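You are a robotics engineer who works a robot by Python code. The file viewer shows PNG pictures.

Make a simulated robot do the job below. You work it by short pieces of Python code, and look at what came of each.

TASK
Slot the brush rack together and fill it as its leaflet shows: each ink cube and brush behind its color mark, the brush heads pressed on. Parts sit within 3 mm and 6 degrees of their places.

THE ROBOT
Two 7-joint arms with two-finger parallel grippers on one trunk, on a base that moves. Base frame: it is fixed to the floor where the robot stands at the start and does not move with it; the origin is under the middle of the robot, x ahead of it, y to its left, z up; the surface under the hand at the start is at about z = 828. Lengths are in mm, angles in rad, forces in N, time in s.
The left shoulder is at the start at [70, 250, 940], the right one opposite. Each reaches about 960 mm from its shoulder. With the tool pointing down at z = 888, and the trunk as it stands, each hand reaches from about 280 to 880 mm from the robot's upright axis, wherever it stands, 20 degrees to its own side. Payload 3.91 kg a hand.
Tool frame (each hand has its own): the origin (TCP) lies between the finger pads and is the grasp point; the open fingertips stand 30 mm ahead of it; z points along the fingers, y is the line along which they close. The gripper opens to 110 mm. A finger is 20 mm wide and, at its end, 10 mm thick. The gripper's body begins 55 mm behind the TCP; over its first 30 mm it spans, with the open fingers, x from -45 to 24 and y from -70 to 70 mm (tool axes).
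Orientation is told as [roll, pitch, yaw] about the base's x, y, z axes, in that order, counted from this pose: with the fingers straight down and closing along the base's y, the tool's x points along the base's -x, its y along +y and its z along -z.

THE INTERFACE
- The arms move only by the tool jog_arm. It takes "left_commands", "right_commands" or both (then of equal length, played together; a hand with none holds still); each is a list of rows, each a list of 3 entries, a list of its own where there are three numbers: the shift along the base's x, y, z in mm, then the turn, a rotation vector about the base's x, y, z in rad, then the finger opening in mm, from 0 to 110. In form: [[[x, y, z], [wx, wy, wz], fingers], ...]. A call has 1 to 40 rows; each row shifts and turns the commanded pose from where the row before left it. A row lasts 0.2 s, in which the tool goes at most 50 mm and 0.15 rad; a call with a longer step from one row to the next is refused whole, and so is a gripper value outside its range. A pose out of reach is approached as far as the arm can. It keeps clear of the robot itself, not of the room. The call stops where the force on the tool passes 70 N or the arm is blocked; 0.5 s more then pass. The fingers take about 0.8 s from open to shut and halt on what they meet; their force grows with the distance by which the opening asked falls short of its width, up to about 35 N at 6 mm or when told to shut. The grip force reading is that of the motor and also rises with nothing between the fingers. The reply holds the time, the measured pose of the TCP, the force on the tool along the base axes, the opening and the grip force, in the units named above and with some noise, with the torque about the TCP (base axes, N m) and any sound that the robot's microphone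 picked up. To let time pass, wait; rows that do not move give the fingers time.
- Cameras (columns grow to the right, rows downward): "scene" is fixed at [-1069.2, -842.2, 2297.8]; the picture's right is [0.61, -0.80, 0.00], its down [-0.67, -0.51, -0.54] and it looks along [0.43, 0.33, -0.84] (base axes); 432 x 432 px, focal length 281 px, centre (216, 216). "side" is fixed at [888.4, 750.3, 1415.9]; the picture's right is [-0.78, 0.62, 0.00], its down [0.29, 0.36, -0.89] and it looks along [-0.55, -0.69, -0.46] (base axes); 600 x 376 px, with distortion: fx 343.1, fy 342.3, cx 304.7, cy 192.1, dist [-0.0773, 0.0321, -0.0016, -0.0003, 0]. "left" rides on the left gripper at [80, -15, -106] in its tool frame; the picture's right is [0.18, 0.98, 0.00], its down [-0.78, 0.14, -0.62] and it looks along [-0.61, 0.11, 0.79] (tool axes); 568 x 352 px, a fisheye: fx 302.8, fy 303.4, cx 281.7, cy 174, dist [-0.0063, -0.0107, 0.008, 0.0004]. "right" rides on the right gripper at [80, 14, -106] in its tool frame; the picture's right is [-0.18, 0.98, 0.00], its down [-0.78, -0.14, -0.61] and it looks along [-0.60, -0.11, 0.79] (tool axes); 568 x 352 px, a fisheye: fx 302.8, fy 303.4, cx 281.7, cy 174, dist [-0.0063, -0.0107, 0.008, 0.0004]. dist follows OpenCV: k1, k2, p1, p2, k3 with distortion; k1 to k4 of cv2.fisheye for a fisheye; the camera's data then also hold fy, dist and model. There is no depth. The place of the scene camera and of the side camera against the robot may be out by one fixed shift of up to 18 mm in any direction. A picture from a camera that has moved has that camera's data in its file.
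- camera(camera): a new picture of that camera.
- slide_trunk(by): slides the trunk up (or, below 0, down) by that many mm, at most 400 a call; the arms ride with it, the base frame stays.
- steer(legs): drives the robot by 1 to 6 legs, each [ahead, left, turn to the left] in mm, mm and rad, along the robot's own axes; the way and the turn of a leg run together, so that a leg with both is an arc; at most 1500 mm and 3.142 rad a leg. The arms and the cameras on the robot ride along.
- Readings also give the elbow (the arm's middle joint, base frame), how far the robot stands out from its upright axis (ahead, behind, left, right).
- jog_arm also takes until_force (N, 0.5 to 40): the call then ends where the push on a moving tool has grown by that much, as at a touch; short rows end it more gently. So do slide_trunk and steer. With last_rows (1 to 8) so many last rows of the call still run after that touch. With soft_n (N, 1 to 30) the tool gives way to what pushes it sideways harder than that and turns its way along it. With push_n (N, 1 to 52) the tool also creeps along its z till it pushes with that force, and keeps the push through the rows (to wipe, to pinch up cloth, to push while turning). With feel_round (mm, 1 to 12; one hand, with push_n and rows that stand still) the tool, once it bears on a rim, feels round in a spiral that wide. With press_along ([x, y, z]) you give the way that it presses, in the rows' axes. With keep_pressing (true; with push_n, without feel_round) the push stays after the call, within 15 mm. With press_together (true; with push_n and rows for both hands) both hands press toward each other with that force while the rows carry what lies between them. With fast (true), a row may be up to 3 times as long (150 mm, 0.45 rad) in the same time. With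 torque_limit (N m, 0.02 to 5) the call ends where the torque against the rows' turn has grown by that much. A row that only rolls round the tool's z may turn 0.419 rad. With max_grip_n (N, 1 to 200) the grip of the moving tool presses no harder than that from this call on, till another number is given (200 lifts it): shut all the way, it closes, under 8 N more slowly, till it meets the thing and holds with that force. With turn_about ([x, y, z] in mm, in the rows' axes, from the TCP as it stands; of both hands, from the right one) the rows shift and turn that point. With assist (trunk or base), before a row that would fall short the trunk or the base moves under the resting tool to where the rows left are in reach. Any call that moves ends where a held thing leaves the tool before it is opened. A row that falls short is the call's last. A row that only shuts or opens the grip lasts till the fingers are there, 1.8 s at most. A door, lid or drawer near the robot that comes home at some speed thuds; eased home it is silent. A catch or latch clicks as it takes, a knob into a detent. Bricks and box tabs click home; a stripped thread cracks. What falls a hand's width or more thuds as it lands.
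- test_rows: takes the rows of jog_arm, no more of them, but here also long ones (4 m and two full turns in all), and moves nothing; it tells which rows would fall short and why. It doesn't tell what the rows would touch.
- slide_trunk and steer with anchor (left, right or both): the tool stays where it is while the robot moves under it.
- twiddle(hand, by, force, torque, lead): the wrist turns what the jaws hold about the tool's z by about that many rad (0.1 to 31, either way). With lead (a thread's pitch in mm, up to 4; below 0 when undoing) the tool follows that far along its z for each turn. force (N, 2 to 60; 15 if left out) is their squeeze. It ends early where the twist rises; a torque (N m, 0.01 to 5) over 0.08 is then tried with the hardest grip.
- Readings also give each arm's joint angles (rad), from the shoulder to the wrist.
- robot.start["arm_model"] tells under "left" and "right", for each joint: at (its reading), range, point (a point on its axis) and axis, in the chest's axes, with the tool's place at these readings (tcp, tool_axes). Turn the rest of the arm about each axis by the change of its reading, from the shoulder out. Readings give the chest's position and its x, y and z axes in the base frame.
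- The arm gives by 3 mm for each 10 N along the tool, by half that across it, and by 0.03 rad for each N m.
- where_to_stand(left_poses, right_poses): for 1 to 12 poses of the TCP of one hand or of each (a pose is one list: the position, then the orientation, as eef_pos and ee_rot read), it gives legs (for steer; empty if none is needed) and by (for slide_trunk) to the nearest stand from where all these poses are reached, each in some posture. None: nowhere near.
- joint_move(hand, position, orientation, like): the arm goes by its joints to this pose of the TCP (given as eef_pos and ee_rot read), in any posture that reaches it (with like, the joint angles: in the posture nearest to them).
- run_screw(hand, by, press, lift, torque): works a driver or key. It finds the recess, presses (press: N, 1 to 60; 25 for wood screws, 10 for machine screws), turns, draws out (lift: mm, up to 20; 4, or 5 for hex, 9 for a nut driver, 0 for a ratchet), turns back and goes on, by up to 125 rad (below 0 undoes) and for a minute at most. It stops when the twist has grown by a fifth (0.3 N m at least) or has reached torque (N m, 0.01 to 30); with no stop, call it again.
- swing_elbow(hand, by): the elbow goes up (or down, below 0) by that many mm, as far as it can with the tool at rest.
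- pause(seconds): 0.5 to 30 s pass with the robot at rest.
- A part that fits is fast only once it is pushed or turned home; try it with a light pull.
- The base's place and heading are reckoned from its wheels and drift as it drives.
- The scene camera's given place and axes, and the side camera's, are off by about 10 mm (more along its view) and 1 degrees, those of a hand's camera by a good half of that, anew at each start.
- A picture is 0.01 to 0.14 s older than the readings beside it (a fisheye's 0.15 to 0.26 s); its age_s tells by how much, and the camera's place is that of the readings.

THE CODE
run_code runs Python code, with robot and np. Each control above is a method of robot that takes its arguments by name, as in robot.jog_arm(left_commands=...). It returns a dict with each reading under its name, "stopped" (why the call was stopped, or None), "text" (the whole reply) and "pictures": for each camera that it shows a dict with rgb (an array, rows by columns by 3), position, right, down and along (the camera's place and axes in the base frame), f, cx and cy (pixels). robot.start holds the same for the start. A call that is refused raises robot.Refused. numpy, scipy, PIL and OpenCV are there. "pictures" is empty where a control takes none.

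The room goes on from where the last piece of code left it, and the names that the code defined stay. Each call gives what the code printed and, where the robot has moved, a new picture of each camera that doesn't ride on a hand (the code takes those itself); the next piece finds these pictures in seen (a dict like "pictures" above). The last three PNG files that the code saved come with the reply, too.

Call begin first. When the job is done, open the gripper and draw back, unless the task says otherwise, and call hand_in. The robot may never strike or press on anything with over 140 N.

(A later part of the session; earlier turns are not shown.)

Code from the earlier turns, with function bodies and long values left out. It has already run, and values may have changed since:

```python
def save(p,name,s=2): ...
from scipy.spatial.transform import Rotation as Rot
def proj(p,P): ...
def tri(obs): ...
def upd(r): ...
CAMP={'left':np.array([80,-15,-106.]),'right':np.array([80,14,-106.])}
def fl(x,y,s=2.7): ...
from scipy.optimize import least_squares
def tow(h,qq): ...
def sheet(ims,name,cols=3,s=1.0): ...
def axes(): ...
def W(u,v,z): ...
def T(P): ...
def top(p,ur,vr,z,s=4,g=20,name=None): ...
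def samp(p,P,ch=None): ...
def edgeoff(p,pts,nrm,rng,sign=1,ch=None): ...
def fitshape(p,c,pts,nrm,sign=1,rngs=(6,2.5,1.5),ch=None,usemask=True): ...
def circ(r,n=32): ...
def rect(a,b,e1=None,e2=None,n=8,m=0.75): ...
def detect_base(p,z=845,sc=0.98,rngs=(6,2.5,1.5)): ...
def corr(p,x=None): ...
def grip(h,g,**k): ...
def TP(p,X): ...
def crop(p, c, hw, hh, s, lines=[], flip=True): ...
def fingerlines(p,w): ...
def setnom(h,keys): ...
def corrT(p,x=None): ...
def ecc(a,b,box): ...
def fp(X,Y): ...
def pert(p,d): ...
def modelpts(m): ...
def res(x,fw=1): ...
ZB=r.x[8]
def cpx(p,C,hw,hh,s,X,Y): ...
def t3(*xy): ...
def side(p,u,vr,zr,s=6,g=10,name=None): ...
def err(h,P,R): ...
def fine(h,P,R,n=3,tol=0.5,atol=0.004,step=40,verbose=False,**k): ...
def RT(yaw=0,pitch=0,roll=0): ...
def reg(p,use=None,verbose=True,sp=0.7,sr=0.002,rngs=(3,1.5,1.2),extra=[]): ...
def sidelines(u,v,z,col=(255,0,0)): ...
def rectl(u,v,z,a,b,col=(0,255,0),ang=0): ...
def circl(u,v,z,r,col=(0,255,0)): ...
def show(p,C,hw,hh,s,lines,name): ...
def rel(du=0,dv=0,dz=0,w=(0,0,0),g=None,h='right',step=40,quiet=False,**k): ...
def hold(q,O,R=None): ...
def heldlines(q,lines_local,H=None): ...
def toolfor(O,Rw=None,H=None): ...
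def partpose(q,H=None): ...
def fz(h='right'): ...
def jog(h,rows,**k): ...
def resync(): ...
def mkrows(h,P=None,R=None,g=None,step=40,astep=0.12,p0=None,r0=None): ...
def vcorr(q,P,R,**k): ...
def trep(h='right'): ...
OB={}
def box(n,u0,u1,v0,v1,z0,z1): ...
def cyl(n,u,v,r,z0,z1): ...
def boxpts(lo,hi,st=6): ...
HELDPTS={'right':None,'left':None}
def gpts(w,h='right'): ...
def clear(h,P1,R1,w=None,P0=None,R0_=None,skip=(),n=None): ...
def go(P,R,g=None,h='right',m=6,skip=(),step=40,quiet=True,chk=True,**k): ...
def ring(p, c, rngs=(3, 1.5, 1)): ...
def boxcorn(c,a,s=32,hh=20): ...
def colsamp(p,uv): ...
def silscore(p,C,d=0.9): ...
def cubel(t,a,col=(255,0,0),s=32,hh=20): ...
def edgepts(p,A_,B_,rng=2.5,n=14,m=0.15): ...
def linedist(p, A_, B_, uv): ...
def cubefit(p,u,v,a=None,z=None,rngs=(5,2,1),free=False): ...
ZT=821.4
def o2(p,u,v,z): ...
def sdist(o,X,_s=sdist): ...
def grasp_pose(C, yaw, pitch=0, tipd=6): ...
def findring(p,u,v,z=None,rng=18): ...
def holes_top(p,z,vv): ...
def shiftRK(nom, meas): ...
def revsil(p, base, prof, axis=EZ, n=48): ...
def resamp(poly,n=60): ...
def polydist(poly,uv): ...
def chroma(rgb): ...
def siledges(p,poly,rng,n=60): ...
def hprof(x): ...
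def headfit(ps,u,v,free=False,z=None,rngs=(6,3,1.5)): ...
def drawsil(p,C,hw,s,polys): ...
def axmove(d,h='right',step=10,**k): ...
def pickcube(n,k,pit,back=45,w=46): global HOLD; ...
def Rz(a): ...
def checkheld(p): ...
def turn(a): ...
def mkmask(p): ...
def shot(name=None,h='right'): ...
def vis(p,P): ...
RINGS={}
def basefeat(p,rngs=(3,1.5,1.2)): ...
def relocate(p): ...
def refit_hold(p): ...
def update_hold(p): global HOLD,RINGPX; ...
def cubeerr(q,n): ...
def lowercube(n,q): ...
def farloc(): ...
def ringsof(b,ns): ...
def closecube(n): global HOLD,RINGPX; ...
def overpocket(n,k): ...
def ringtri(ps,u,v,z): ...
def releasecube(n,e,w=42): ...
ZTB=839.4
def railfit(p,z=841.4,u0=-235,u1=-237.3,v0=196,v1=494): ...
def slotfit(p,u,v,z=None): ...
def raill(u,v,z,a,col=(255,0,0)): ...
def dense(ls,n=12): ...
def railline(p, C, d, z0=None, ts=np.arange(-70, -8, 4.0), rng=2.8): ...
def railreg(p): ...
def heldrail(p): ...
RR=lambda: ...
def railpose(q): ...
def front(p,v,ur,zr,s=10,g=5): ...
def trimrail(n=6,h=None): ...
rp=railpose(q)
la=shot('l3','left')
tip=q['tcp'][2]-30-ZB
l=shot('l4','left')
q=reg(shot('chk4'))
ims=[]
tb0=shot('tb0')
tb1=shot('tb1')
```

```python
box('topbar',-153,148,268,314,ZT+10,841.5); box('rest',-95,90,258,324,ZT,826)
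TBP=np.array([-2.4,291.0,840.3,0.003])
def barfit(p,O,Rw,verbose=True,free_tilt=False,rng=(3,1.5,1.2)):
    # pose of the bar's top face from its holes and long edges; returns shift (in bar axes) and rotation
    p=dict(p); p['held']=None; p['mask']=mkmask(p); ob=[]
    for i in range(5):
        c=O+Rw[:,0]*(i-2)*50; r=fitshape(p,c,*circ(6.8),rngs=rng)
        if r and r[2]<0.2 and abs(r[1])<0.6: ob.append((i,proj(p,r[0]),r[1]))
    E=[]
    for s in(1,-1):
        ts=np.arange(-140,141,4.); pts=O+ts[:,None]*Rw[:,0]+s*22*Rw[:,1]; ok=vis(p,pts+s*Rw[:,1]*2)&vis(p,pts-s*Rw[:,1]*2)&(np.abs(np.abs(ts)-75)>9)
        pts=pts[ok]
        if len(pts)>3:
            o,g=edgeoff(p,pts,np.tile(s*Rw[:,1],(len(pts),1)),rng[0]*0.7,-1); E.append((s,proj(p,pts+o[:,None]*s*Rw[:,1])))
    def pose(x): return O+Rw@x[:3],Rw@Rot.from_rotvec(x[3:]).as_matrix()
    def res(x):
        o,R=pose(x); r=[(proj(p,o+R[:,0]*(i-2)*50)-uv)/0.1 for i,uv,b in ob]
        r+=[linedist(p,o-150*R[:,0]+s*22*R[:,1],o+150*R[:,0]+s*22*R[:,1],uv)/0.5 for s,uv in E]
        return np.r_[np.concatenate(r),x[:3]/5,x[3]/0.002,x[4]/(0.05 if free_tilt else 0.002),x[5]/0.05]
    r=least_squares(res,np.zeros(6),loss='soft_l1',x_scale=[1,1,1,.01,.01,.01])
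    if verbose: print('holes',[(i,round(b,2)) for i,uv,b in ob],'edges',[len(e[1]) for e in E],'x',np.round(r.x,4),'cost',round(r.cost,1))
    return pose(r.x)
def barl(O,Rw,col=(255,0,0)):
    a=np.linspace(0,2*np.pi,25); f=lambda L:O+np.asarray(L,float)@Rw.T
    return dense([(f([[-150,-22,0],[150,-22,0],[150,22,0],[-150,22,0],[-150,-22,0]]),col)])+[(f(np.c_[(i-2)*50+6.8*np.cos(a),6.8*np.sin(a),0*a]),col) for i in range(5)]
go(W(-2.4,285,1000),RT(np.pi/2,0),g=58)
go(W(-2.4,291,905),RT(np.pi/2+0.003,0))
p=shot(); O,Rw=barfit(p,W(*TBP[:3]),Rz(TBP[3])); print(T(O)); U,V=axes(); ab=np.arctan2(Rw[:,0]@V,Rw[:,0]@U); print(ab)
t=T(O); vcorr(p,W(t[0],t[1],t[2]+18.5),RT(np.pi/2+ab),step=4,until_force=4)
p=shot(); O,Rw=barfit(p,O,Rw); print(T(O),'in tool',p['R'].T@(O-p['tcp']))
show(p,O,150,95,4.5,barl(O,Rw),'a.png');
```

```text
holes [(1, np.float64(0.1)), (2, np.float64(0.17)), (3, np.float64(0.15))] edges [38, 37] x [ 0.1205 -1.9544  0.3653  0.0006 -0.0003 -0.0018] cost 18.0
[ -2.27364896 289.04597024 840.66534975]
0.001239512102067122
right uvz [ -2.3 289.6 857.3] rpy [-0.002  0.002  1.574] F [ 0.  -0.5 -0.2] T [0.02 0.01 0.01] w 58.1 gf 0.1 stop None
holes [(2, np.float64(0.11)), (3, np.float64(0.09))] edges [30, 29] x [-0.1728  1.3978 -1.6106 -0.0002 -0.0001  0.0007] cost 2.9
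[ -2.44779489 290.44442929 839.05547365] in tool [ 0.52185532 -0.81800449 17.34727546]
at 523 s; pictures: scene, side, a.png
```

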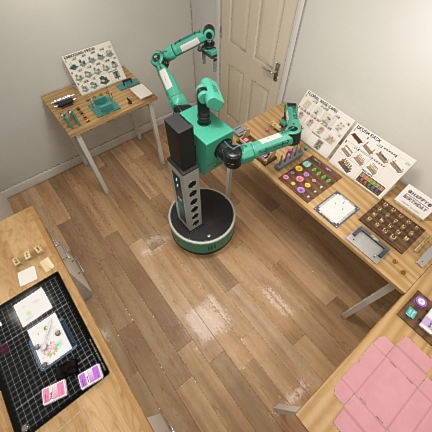

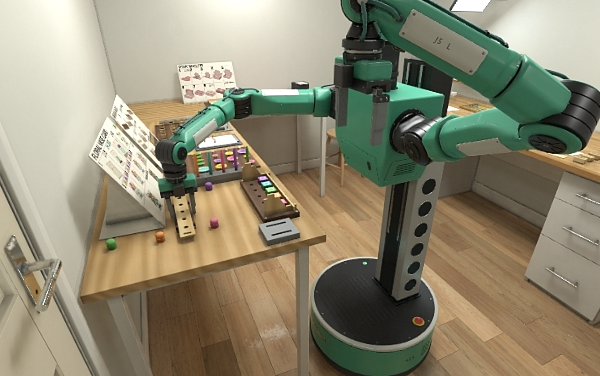

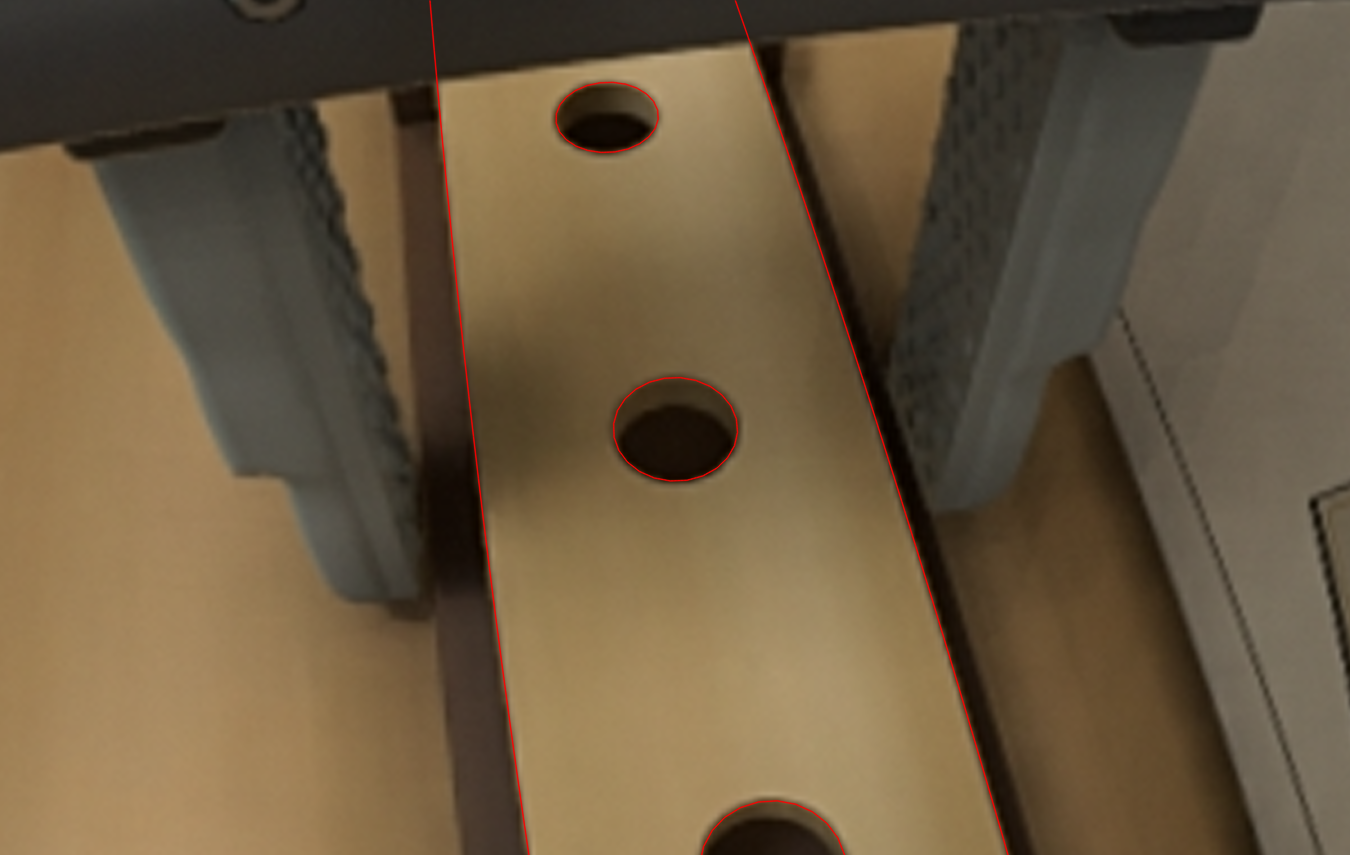

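```python
rel(0,0.6,0,g=50,quiet=True); rel(g=0,max_grip_n=200)
p=shot(); O,Rw=barfit(p,O,Rw); HOLD=hold(p,O,Rw); print(np.round(HOLD[0],2))
def setbar(): HELDPTS['right']=HOLD[0]+boxpts((-150,-22,-6),(150,22,0),6)@HOLD[1].T
setbar(); OB.pop('topbar')
def rebar(p,upd_=True):
    global HOLD
    O,Rw=barfit(p,p['tcp']+p['R']@HOLD[0],p['R']@HOLD[1],free_tilt=True,rng=(5,2,1.2)); H=hold(p,O,Rw)
    big=np.linalg.norm(H[0]-HOLD[0])>0.7 or Rot.from_matrix(H[1]@HOLD[1].T).magnitude()>0.012
    if big and upd_: HOLD=H; setbar(); print('HOLD updated')
rel(dz=15,step=3,until_force=5); rel(dz=45,step=10); rebar(shot())
go(W(-2,200,1000),RT(np.pi/2,0),step=20)
P,R=toolfor(W(0,28,ZB+66+45),Rz(0)); go(P+[0,0,15],R,step=20); go(P,R,step=10)
def barpose(q):
    O=q['tcp']+q['R']@HOLD[0]; Rw=q['R']@HOLD[1]
    return [np.round(T(O+Rw@np.array([s,0,-6.]))-[0,0,ZB],2) for s in(-135,0,135)]
p=shot('bar1'); rebar(p); q=reg(p); print(barpose(q))
show(q,q['tcp']+q['R']@HOLD[0],170,110,4,barl(q['tcp']+q['R']@HOLD[0],q['R']@HOLD[1]),'a.png');
```

```text
right uvz [ -4.3 290.4 857.5] rpy [0.003 0.003 1.575] F [0.5 0.9 0.2] T [ 0.02  0.03 -0.01] w 43.2 gf 35.1 stop None
holes [(2, np.float64(0.22)), (3, np.float64(0.19))] edges [21, 13] x [-1.1907 -0.3229  0.51   -0.0001  0.0003  0.0003] cost 1.0
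[ 0.56  0.22 17.94]
right uvz [ -2.6 291.6 871.6] rpy [0.003 0.003 1.575] F [-0.2 -0.5 -0.6] T [0.02 0.04 0.02] w 43.2 gf 34.9 stop None
right uvz [ -2.5 289.9 916.6] rpy [0.003 0.003 1.575] F [-0.2 -0.5  0.2] T [0.05 0.02 0.02] w 43.2 gf 34.7 stop None
holes [(2, np.float64(0.25)), (3, np.float64(0.2))] edges [21, 12] x [-0.0199 -0.0703 -0.2266 -0.     -0.0007 -0.0002] cost 4.8
holes [(2, np.float64(0.25)), (3, np.float64(0.19))] edges [21, 12] x [-0.1342 -0.2505 -0.3302 -0.0003  0.0017  0.0048] cost 55.2
feat [('r_green', [-0.9, 1.0])]
true tcp [ -0.44  27.87 968.55] d [ 0.72 -0.89 -0.15] [-0.0004  0.0007  0.0002] rms px 0.04
[array([-134.74,   27.38,  104.79]), array([  0.26,  27.59, 105.29]), array([135.26,  27.79, 105.79])]
at 534 s; pictures: scene, side, a.png
```

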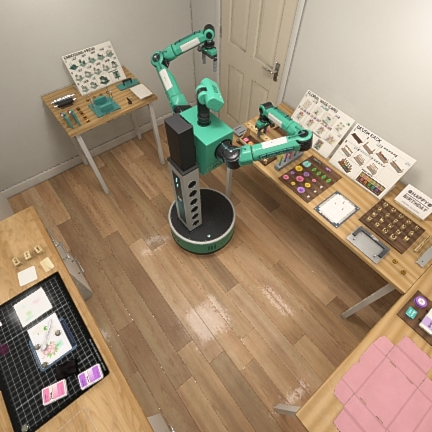

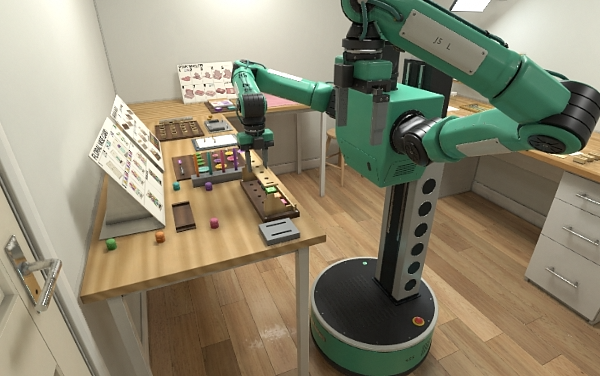

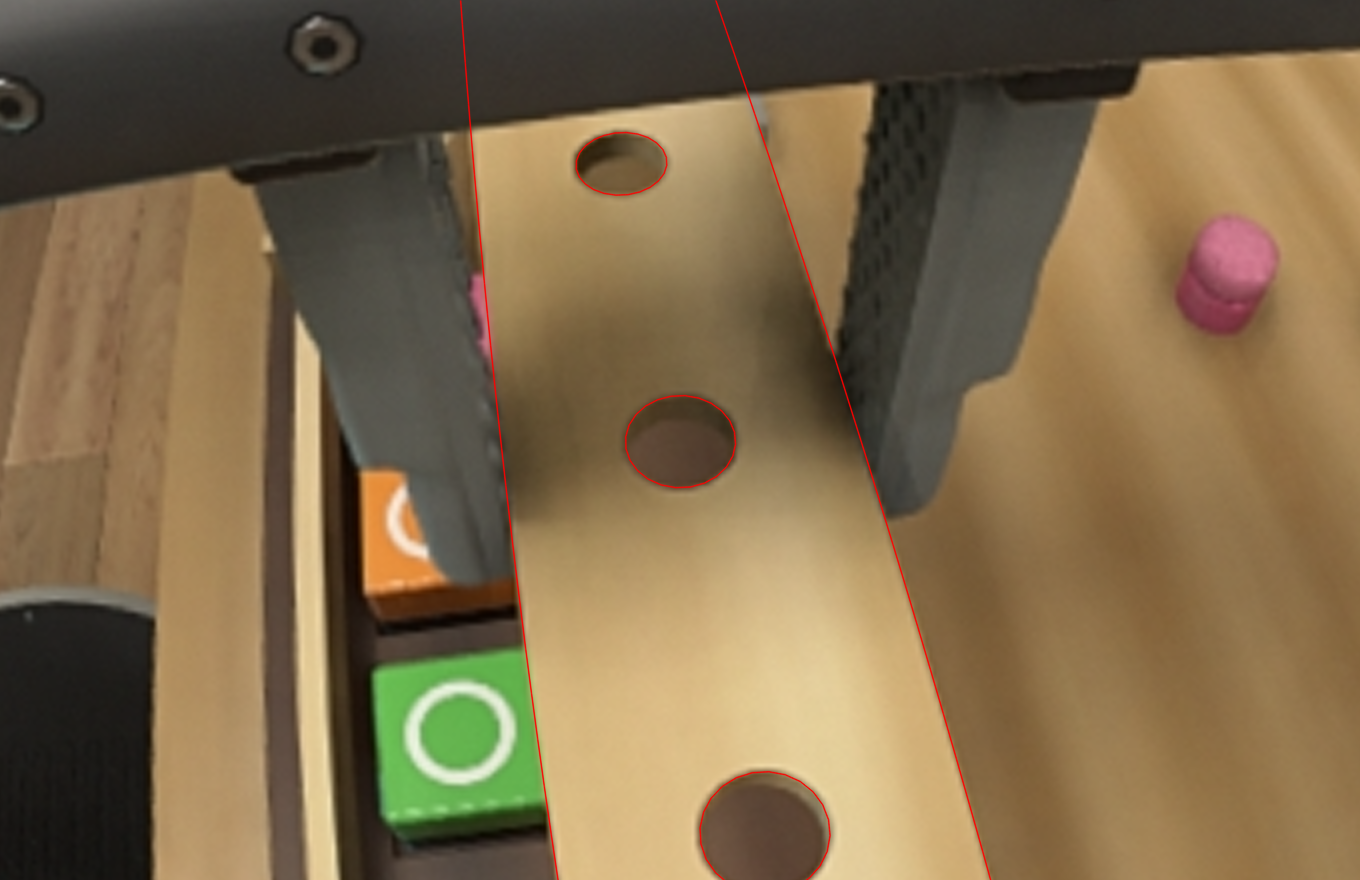

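```python
rel(dz=-28,step=7)
box('barheld',-151,151,5,51,ZB+70,ZB+90); box('righthand',-55,110,-45,100,ZB+60,1200)
Rv=RT(0,-0.05); P=W(-165,-45,1070)-Rv@CAMP['left']; print(T(P),clear('left',P,Rv,P0=P,R0_=Rv,n=1))
go(W(-330,20,1100),RT(0,-0.05),h='left')
go(P,Rv,h='left',step=25,m=12)
OB.pop('barheld'); OB.pop('righthand')
q=reg(shot('bar2')); print(barpose(q))
l=shot('l5','left'); save(l['rgb'][::-1,::-1],'a.png',2.5)
top(l,(-160,-110),(-5,60),ZB+83,12,5,'b.png');
```

```text
right uvz [  0.4  29.3 941.4] rpy [0.004 0.003 1.573] F [ 0.   0.2 -0.2] T [-0.02 -0.01  0.  ] w 43.2 gf 34.9 stop None
[-180.           40.19781277  968.13080594] [('finger:barheld', 8.3), ('finger:sideL_tab', 25.4), ('finger:leaf', 323.3), ('body:leaf', 338.9)]
Traceback (most recent call last):
  File "code89", line 6, in <module>
    go(P,Rv,h='left',step=25,m=12)
    ~~^^^^^^^^^^^^^^^^^^^^^^^^^^^^
  File "code46", line 52, in go
    if c and c[0][1]<m: raise Exception('too close %s'%c)
                        ^^^^^^^^^^^^^^^^^^^^^^^^^^^^^^^^^
Exception: too close [('finger:barheld', 8.3), ('finger:sideL_tab', 25.4), ('finger:leaf', 323.3), ('body:leaf', 338.9)]
at 538 s; pictures: scene, side
```

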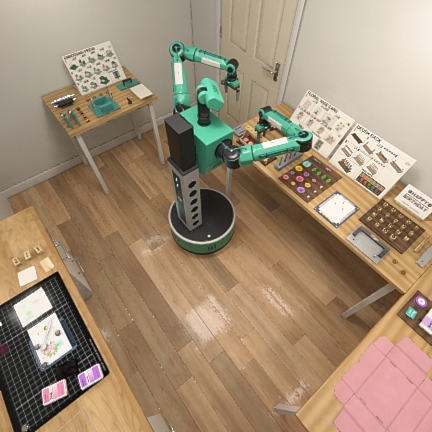

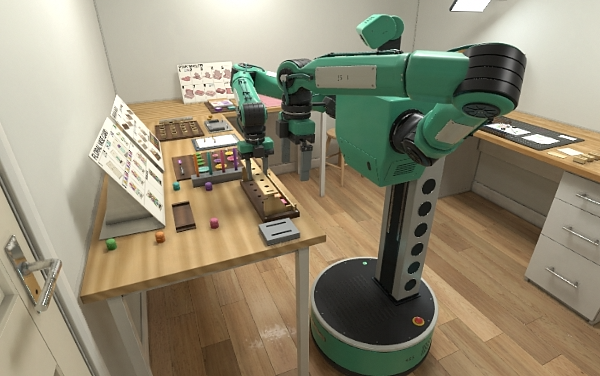

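```python
Rv=RT(0,0.0); P=W(-140,-15,1090)-Rv@CAMP['left']
go(P+[0,0,30],Rv,h='left',step=25,m=12); go(P,Rv,h='left',step=15,m=12)
OB.pop('barheld'); OB.pop('righthand')
q=reg(shot('bar2')); print(barpose(q))
l=shot('l5','left'); save(l['rgb'][::-1,::-1],'a.png',2.5)
top(l,(-160,-110),(-5,60),ZB+83,12,5,'b.png');
```

```text
feat [('r_green', [-1.4, 0.7])]
true tcp [  0.4   28.47 940.76] d [ 1.15 -0.71 -0.34] [-0.0006  0.0004  0.0003] rms px 0.04
[array([-133.99,   27.83,   77.53]), array([ 1.  , 28.19, 77.5 ]), array([136.  ,  28.55,  77.47])]
at 542 s; pictures: scene, side, a.png, b.png
```

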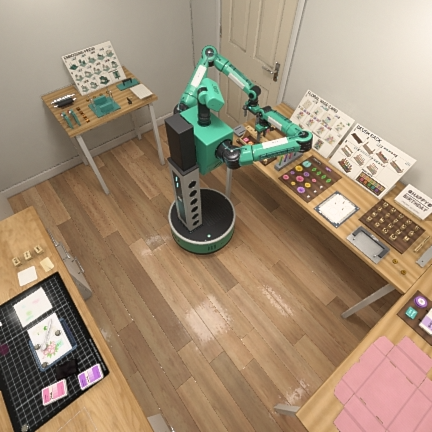

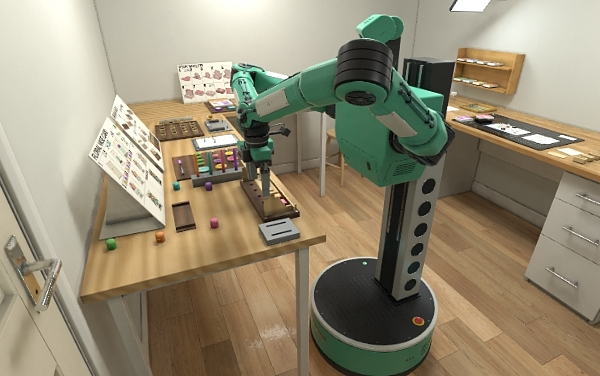

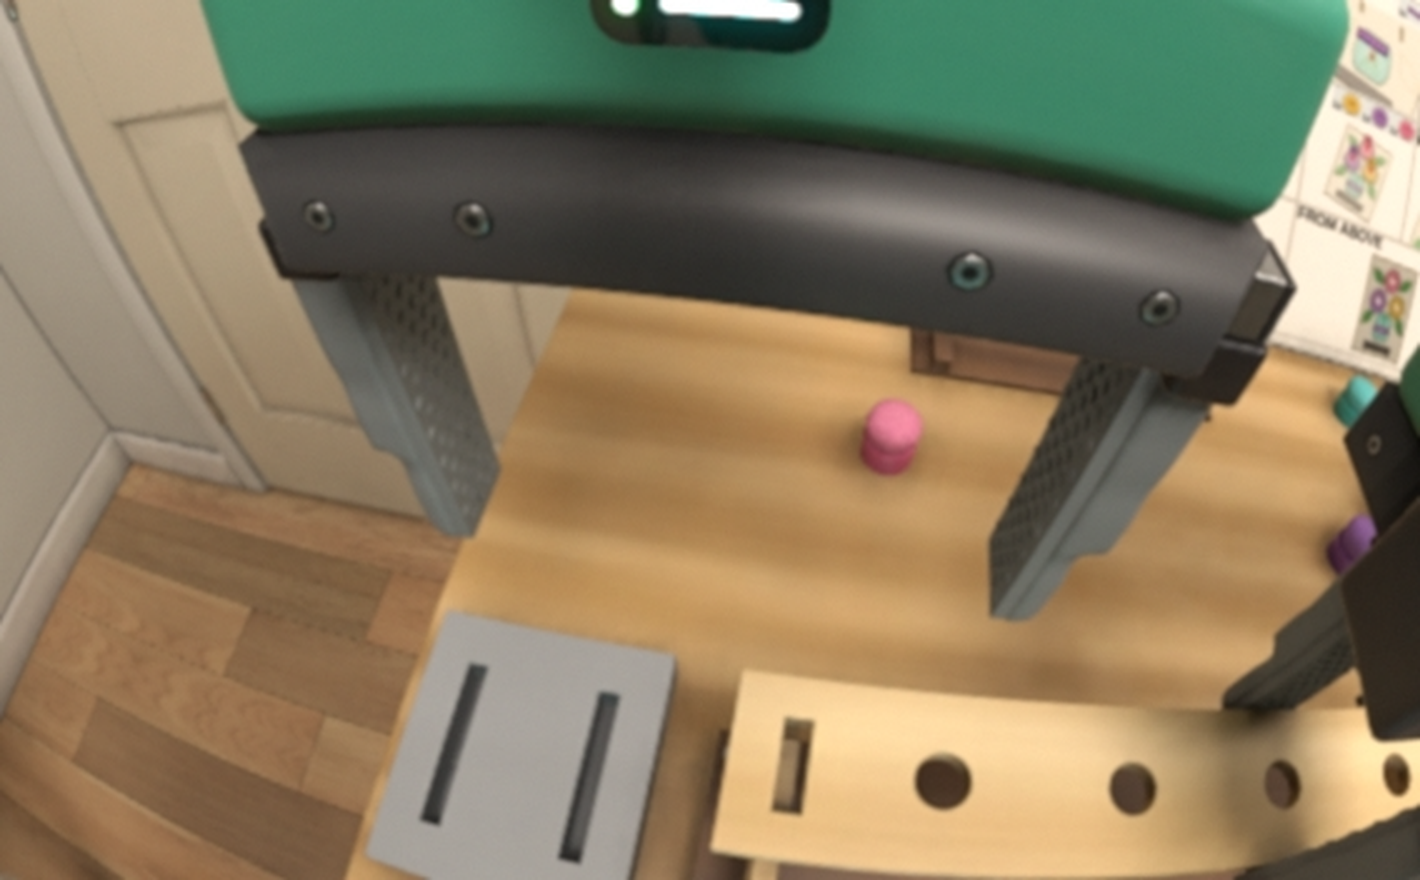

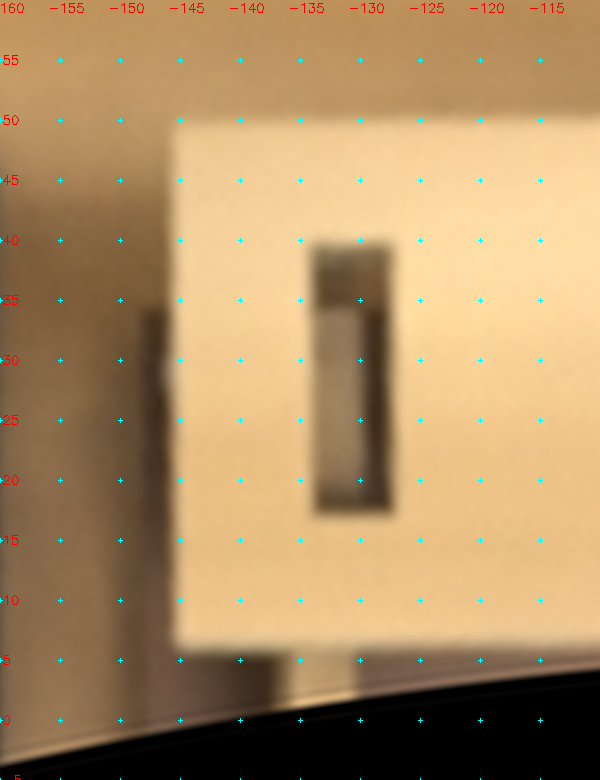

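```python
rel(-1.0,-0.2,-1.5)
q=reg(shot(),verbose=False); bp=barpose(q); print(bp)
l=shot('l6','left'); i1=top(l,(-160,-110),(-5,60),ZB+81.5,12,5)
if abs(bp[1][0]+0.3)>0.6: 
    rel(-(bp[1][0]+0.3)*0.6,0,0); q=reg(shot(),verbose=False); bp=barpose(q); print(bp)
rel(dz=-20,step=1,until_force=5)
p=shot(); rebar(p); q=reg(p,verbose=False); bp=barpose(q); print(bp,fz())
l=shot('l7','left'); sheet([i1,top(l,(-160,-110),(-5,60),ZB+bp[0][2]+6,12,5)],'a.png',2)
```

```text
right uvz [ -1.5  28.1 939.2] rpy [0.003 0.002 1.575] F [ 0.  -0.4  0.3] T [0. 0. 0.] w 43.2 gf 34.9 stop None
[array([-135.55,   27.49,   75.78]), array([-0.55, 27.82, 75.71]), array([134.45,  28.16,  75.63])]
right uvz [ -1.6  28.8 923.5] rpy [0.004 0.005 1.573] F [-0.5  0.4 -0.5] T [0.05 0.05 0.01] w 43.2 gf 34.6 stop stopped in row 19 (right hand): the force on the tool changed by as much as was asked; the
holes [(2, np.float64(0.19)), (3, np.float64(0.15))] edges [21, 12] x [-0.1506 -0.2625 -0.3425 -0.0003  0.0025  0.0051] cost 46.5
[array([-135.96,   28.4 ,   60.09]), array([-0.96, 28.58, 60.24]), array([134.04,  28.75,  60.39])] [ 0.  -0.  -0.6]
at 550 s; pictures: scene, side, a.png
```

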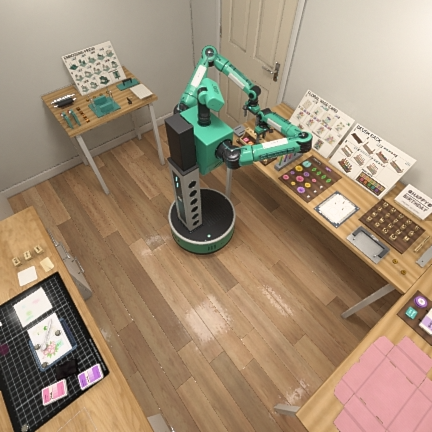

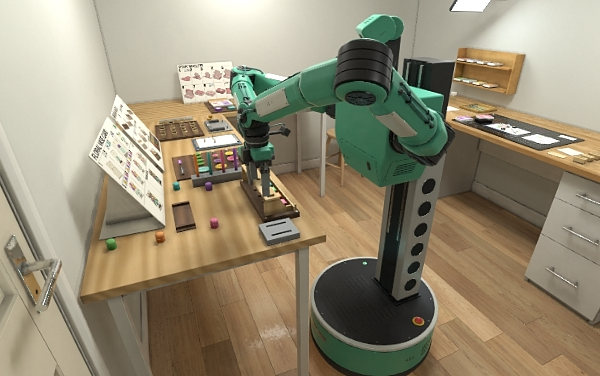

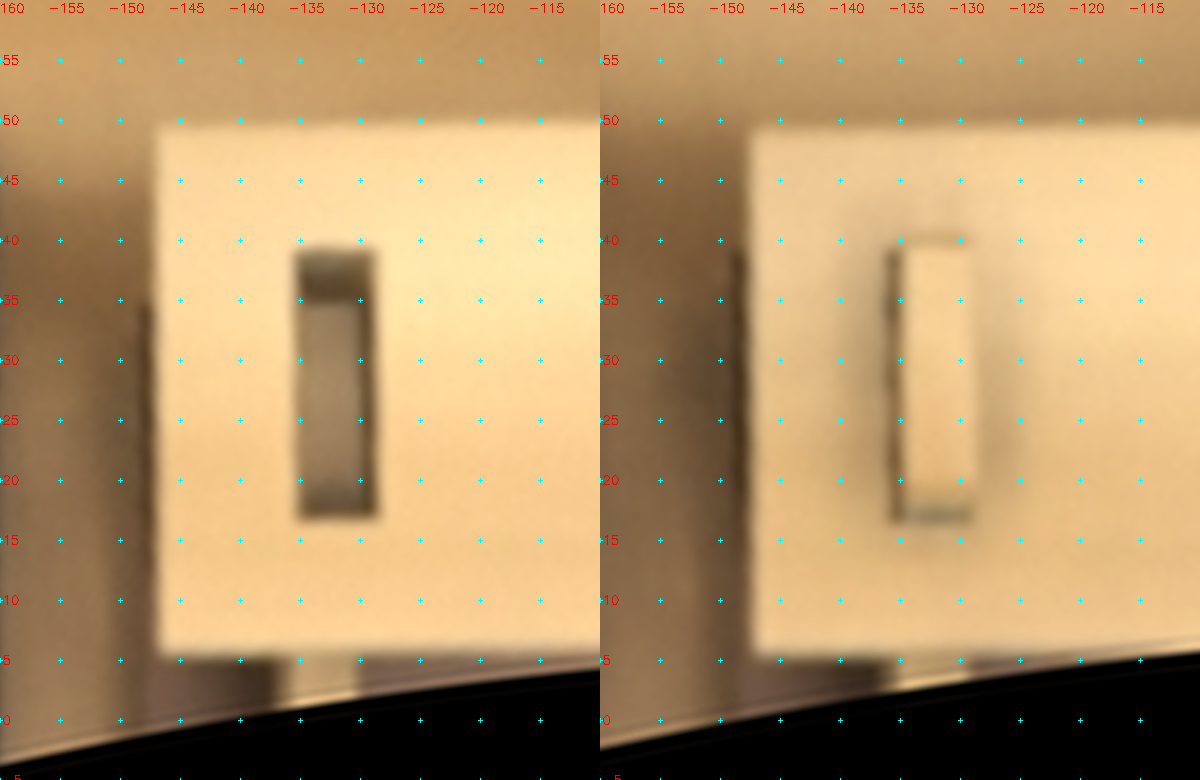

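```python
rel(dz=60,h='left',quiet=True); go(W(-330,20,1120),RT(0,0),h='left'); go(W(-520,-30,1240),RT(0,0),h='left')
q=reg(shot(),verbose=False); bp=barpose(q); print(bp)
rel(-bp[1][0]*0.6,(28-bp[1][1])*0.6,0)
rel(dz=-7,step=1,until_force=12)
q=reg(shot(),verbose=False); print(barpose(q),fz())
rel(g=58,quiet=True); HELDPTS['right']=None; rel(dz=70,step=15,quiet=True)
box('topbar',-150,150,6,50,ZB+60,ZB+66)
HOLES={}
go(W(0,20,1040),RT(0,0.2),g=110); va=reg(shot('chk5a')); print(holes_top(va,ZB+66,28))
go(W(0,-90,975),RT(0,-0.45)); vb=reg(shot('chk5b')); print(holes_top(vb,ZB+66,28))
sheet([show(va,W(0,0,ZB+40),200,80,4,[],None),show(vb,W(0,0,ZB+35),200,80,4,sidelines(135,0,ZB)+sidelines(-135,0,ZB),None)],'a.png',1)
```

```text
[array([-138.05,   26.91,   60.09]), array([-3.05, 27.09, 60.24]), array([131.95,  27.26,  60.39])]
right uvz [ -0.8  27.5 923.9] rpy [0.002 0.004 1.572] F [-0.2 -0.1  0.4] T [ 0.06  0.03 -0.02] w 43.2 gf 35.5 stop None
right uvz [ -0.5  28.4 923. ] rpy [0.002 0.006 1.572] F [-0.1  1.5  0.8] T [ 0.07 -0.01  0.03] w 43.2 gf 34.8 stop stopped in row 7 (right hand): the force on the tool changed by as much as was asked; the 
[array([-135.31,   29.16,   60.42]), array([-0.32, 29.07, 60.84]), array([134.68,  28.98,  61.26])] [-0.6 -0.   1.9]
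feat [('r_purple', [-0.6, 0.3]), ('r_teal', [-0.3, 0.3]), ('r_orange', [-0.1, 0.2]), ('r_pink', [0.1, 0.1]), ('r_green', [-0.2, 0.2])]
true tcp [   0.22   20.12 1039.19] d [ 0.14 -0.17  0.69] [-0.0002  0.0005 -0.0009] rms px 0.04
[None, [-49.6, 28.5], [0.3, 28.4], [50.3, 28.3], None]
Traceback (most recent call last):
  File "code92", line 11, in <module>
    go(W(0,-90,975),RT(0,-0.45)); vb=reg(shot('chk5b')); print(holes_top(vb,ZB+66,28))
    ~~^^^^^^^^^^^^^^^^^^^^^^^^^^
  File "code46", line 55, in go
    if 'every row' not in t: raise Exception(t[:400])
                             ^^^^^^^^^^^^^^^^^^^^^^^^
Exception: right hand would fall short: row 6 (row 6: joint 4 at its end (1 is at the shoulder); short by 17.0 mm and 0.087 rad; the last pose is in reach with the trunk moved by -100.0 mm; with assist the robot looks for a place from which the rows are in reach)
at 565 s; pictures: scene, side
```

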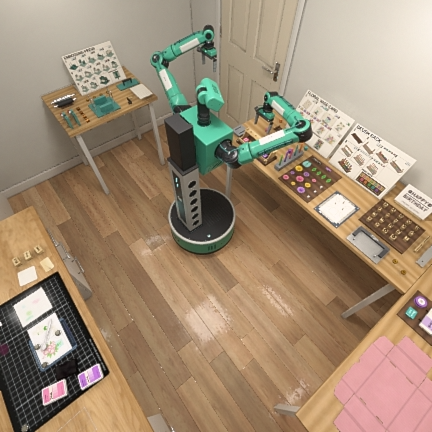

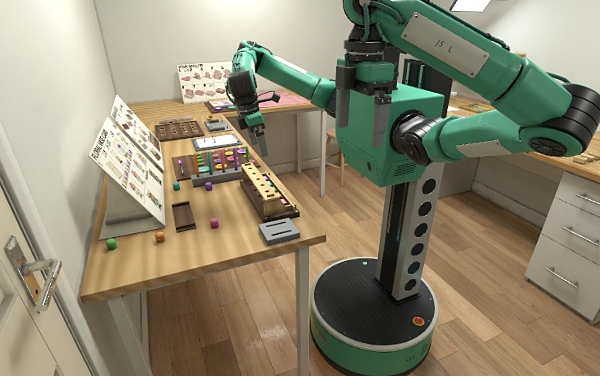

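```python
go(W(0,-75,985),RT(0,-0.3)); vb=reg(shot('chk5b')); print(holes_top(vb,ZB+66,28))
sheet([show(va,W(0,0,ZB+40),200,80,4,[],None),show(vb,W(0,0,ZB+35),200,80,4,sidelines(135,0,ZB)+sidelines(-135,0,ZB),None)],'a.png',1)
go(W(60,60,1020),RT(-1.0,-0.3))
go(W(110,120,975),RT(-np.pi/2,-0.55)); h1=shot('br1')
go(W(200,106,1040),RT(-np.pi/2,0.0)); h2=shot('br2')
save(h1['rgb'][::-1,::-1],'b.png',2.5); save(h2['rgb'][::-1,::-1],'c.png',2.5)
```

```text
feat [('r_purple', [-0.2, 1.9]), ('r_teal', [-0.2, 1.8]), ('r_orange', [-0.4, 1.5]), ('r_pink', [-0.5, 1.3]), ('r_green', [-0.3, 1.5])]
true tcp [  0.06 -76.07 984.19] d [ 0.32 -1.13 -0.31] [ 0.0007  0.0009 -0.0017] rms px 0.05
[None, None, None, None, None]
at 574 s; pictures: scene, side, a.png, b.png, c.png
```

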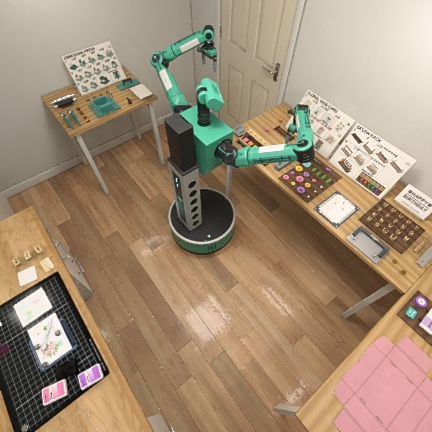

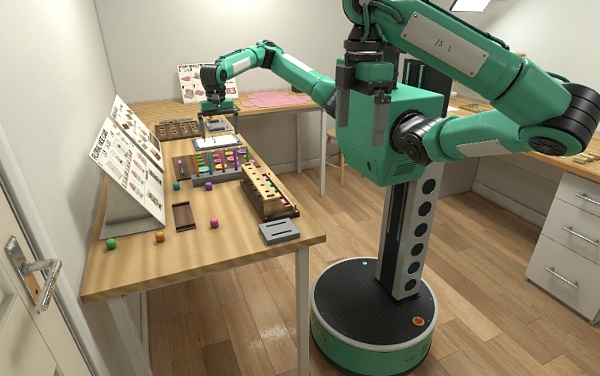

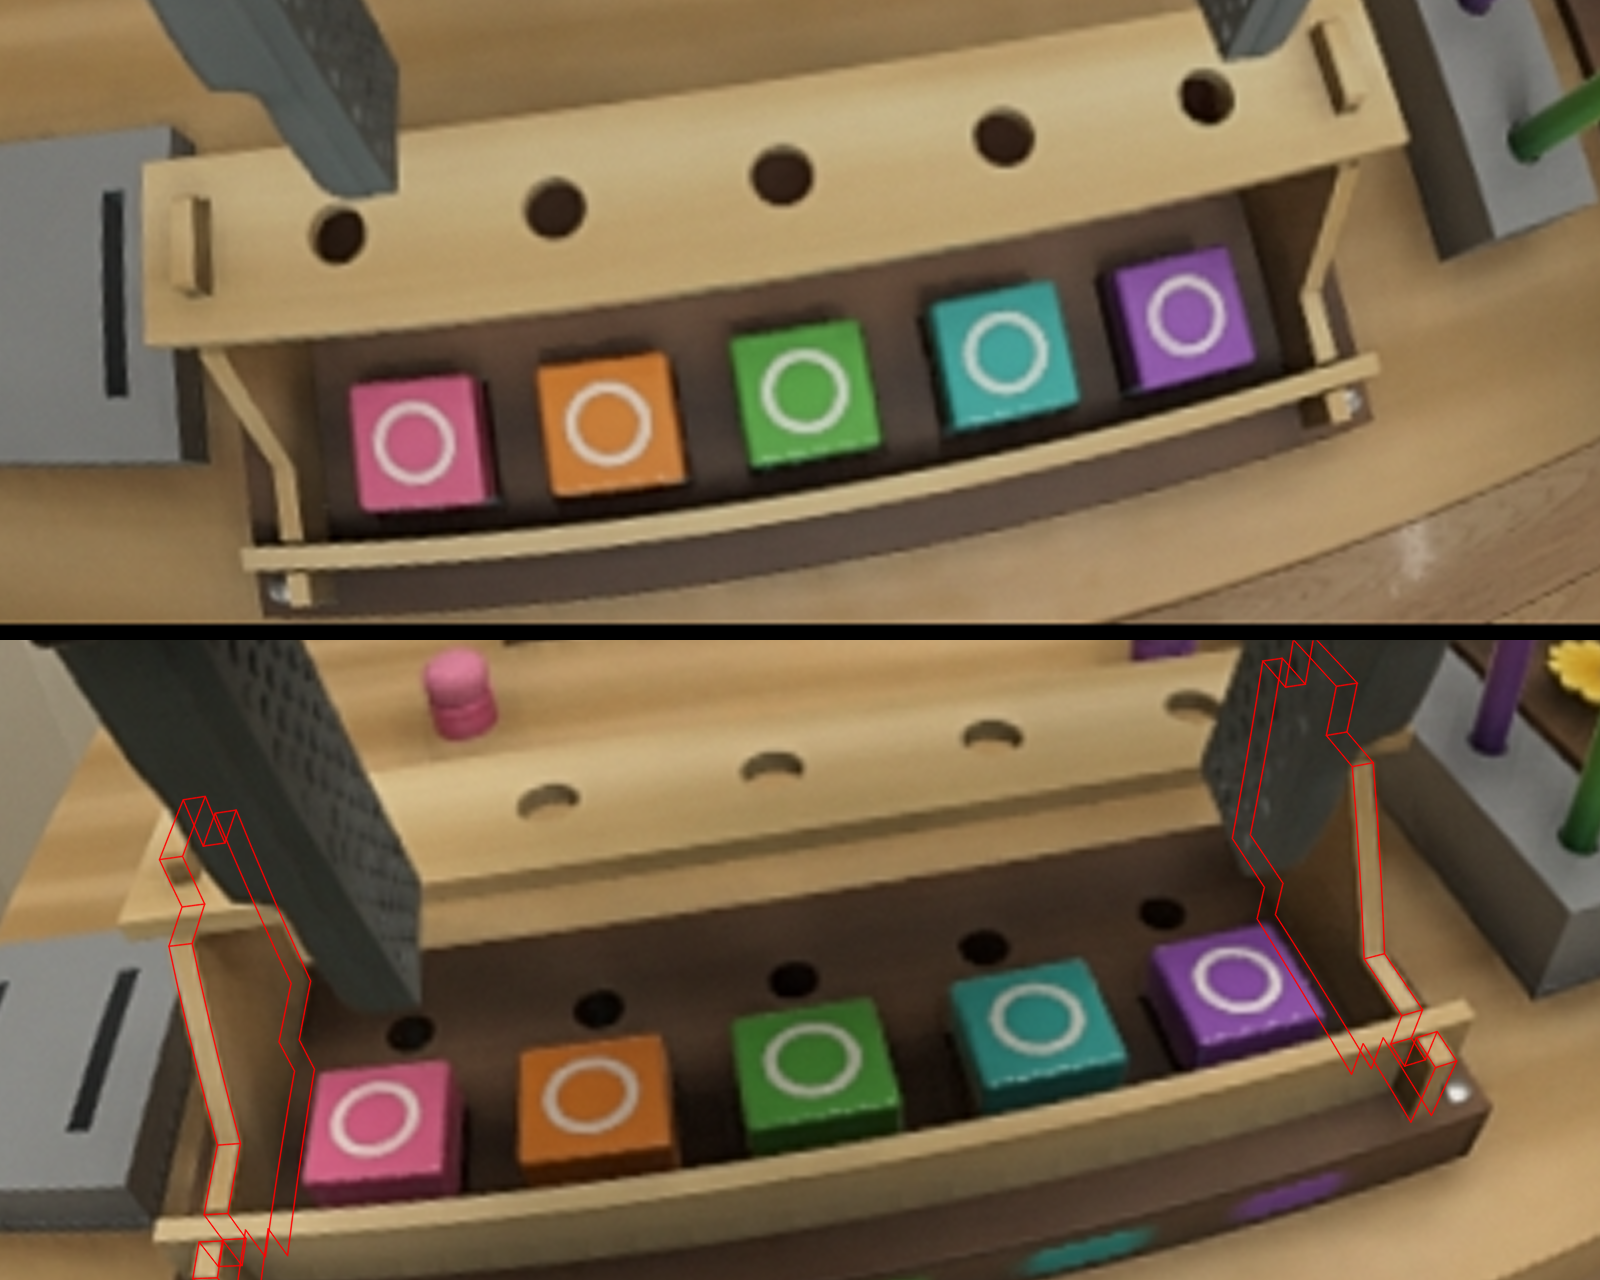

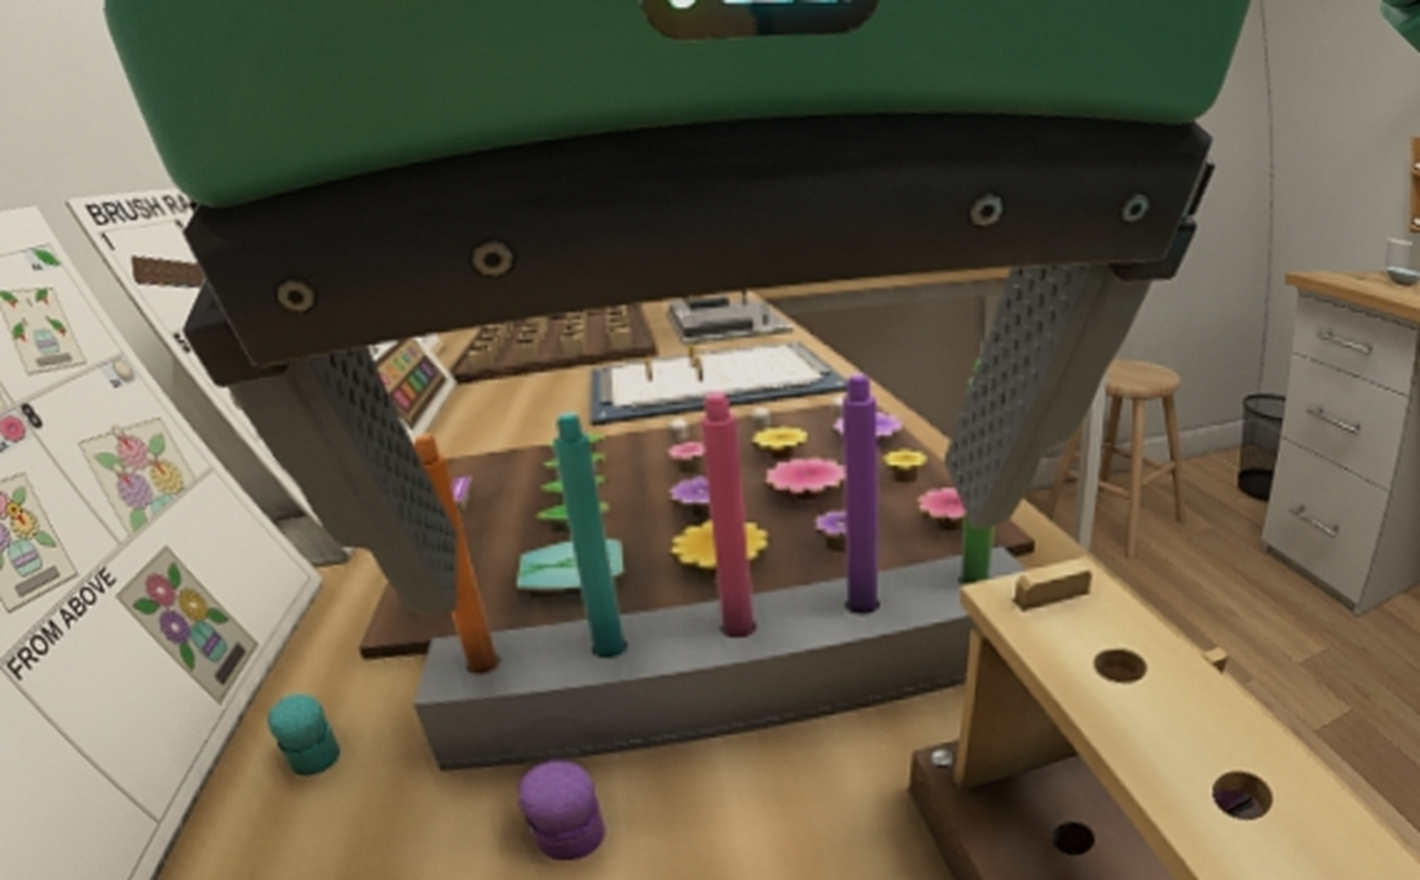

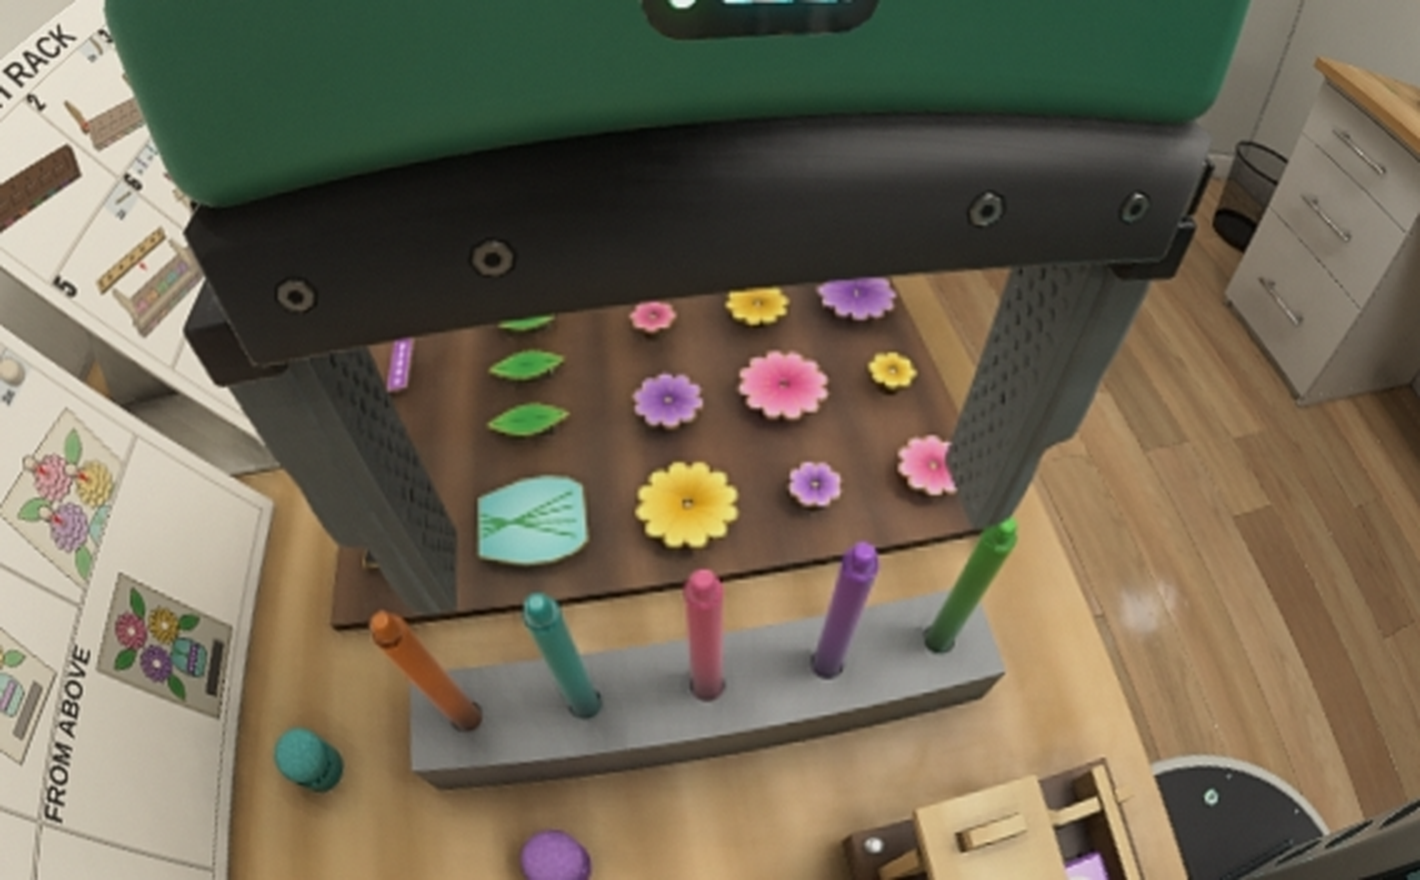

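```python
for n,a,b in(('teal top',(568,419),(540,603)),('pink top',(716,398),(705,580)),('purple top',(858,380),(864,551)),('orange top',(424,439),(381,620)),('pink foot',(738,628),(707,687)),('stand corner',(418,703),(410,768))):
    X,e=tri([(h1,fl(*a,2.5)),(h2,fl(*b,2.5))]); print(n,np.round(T(X),1),e)
side(h1,225,(35,175),(840,950),9,5,'a.png');
```

```text
teal top [222.6 156.2 946.8] [array([-0.9,  0. ]), array([ 1. , -0.1])]
pink top [222.5 106.6 946.9] [array([-0.9,  0.1]), array([ 1. , -0.1])]
purple top [223.5  56.7 946.3] [array([-0.6,  0.1]), array([ 0.7, -0. ])]
orange top [222.7 206.6 947.3] [array([-0.3, -0. ]), array([ 0.3, -0. ])]
pink foot [221.3 107.2 855.9] [array([-0.6,  0.1]), array([ 0.6, -0. ])]
stand corner [201.5 230.9 855.4] [array([0.7, 0. ]), array([-0.6,  0.1])]
at 574 s; pictures: a.png
```

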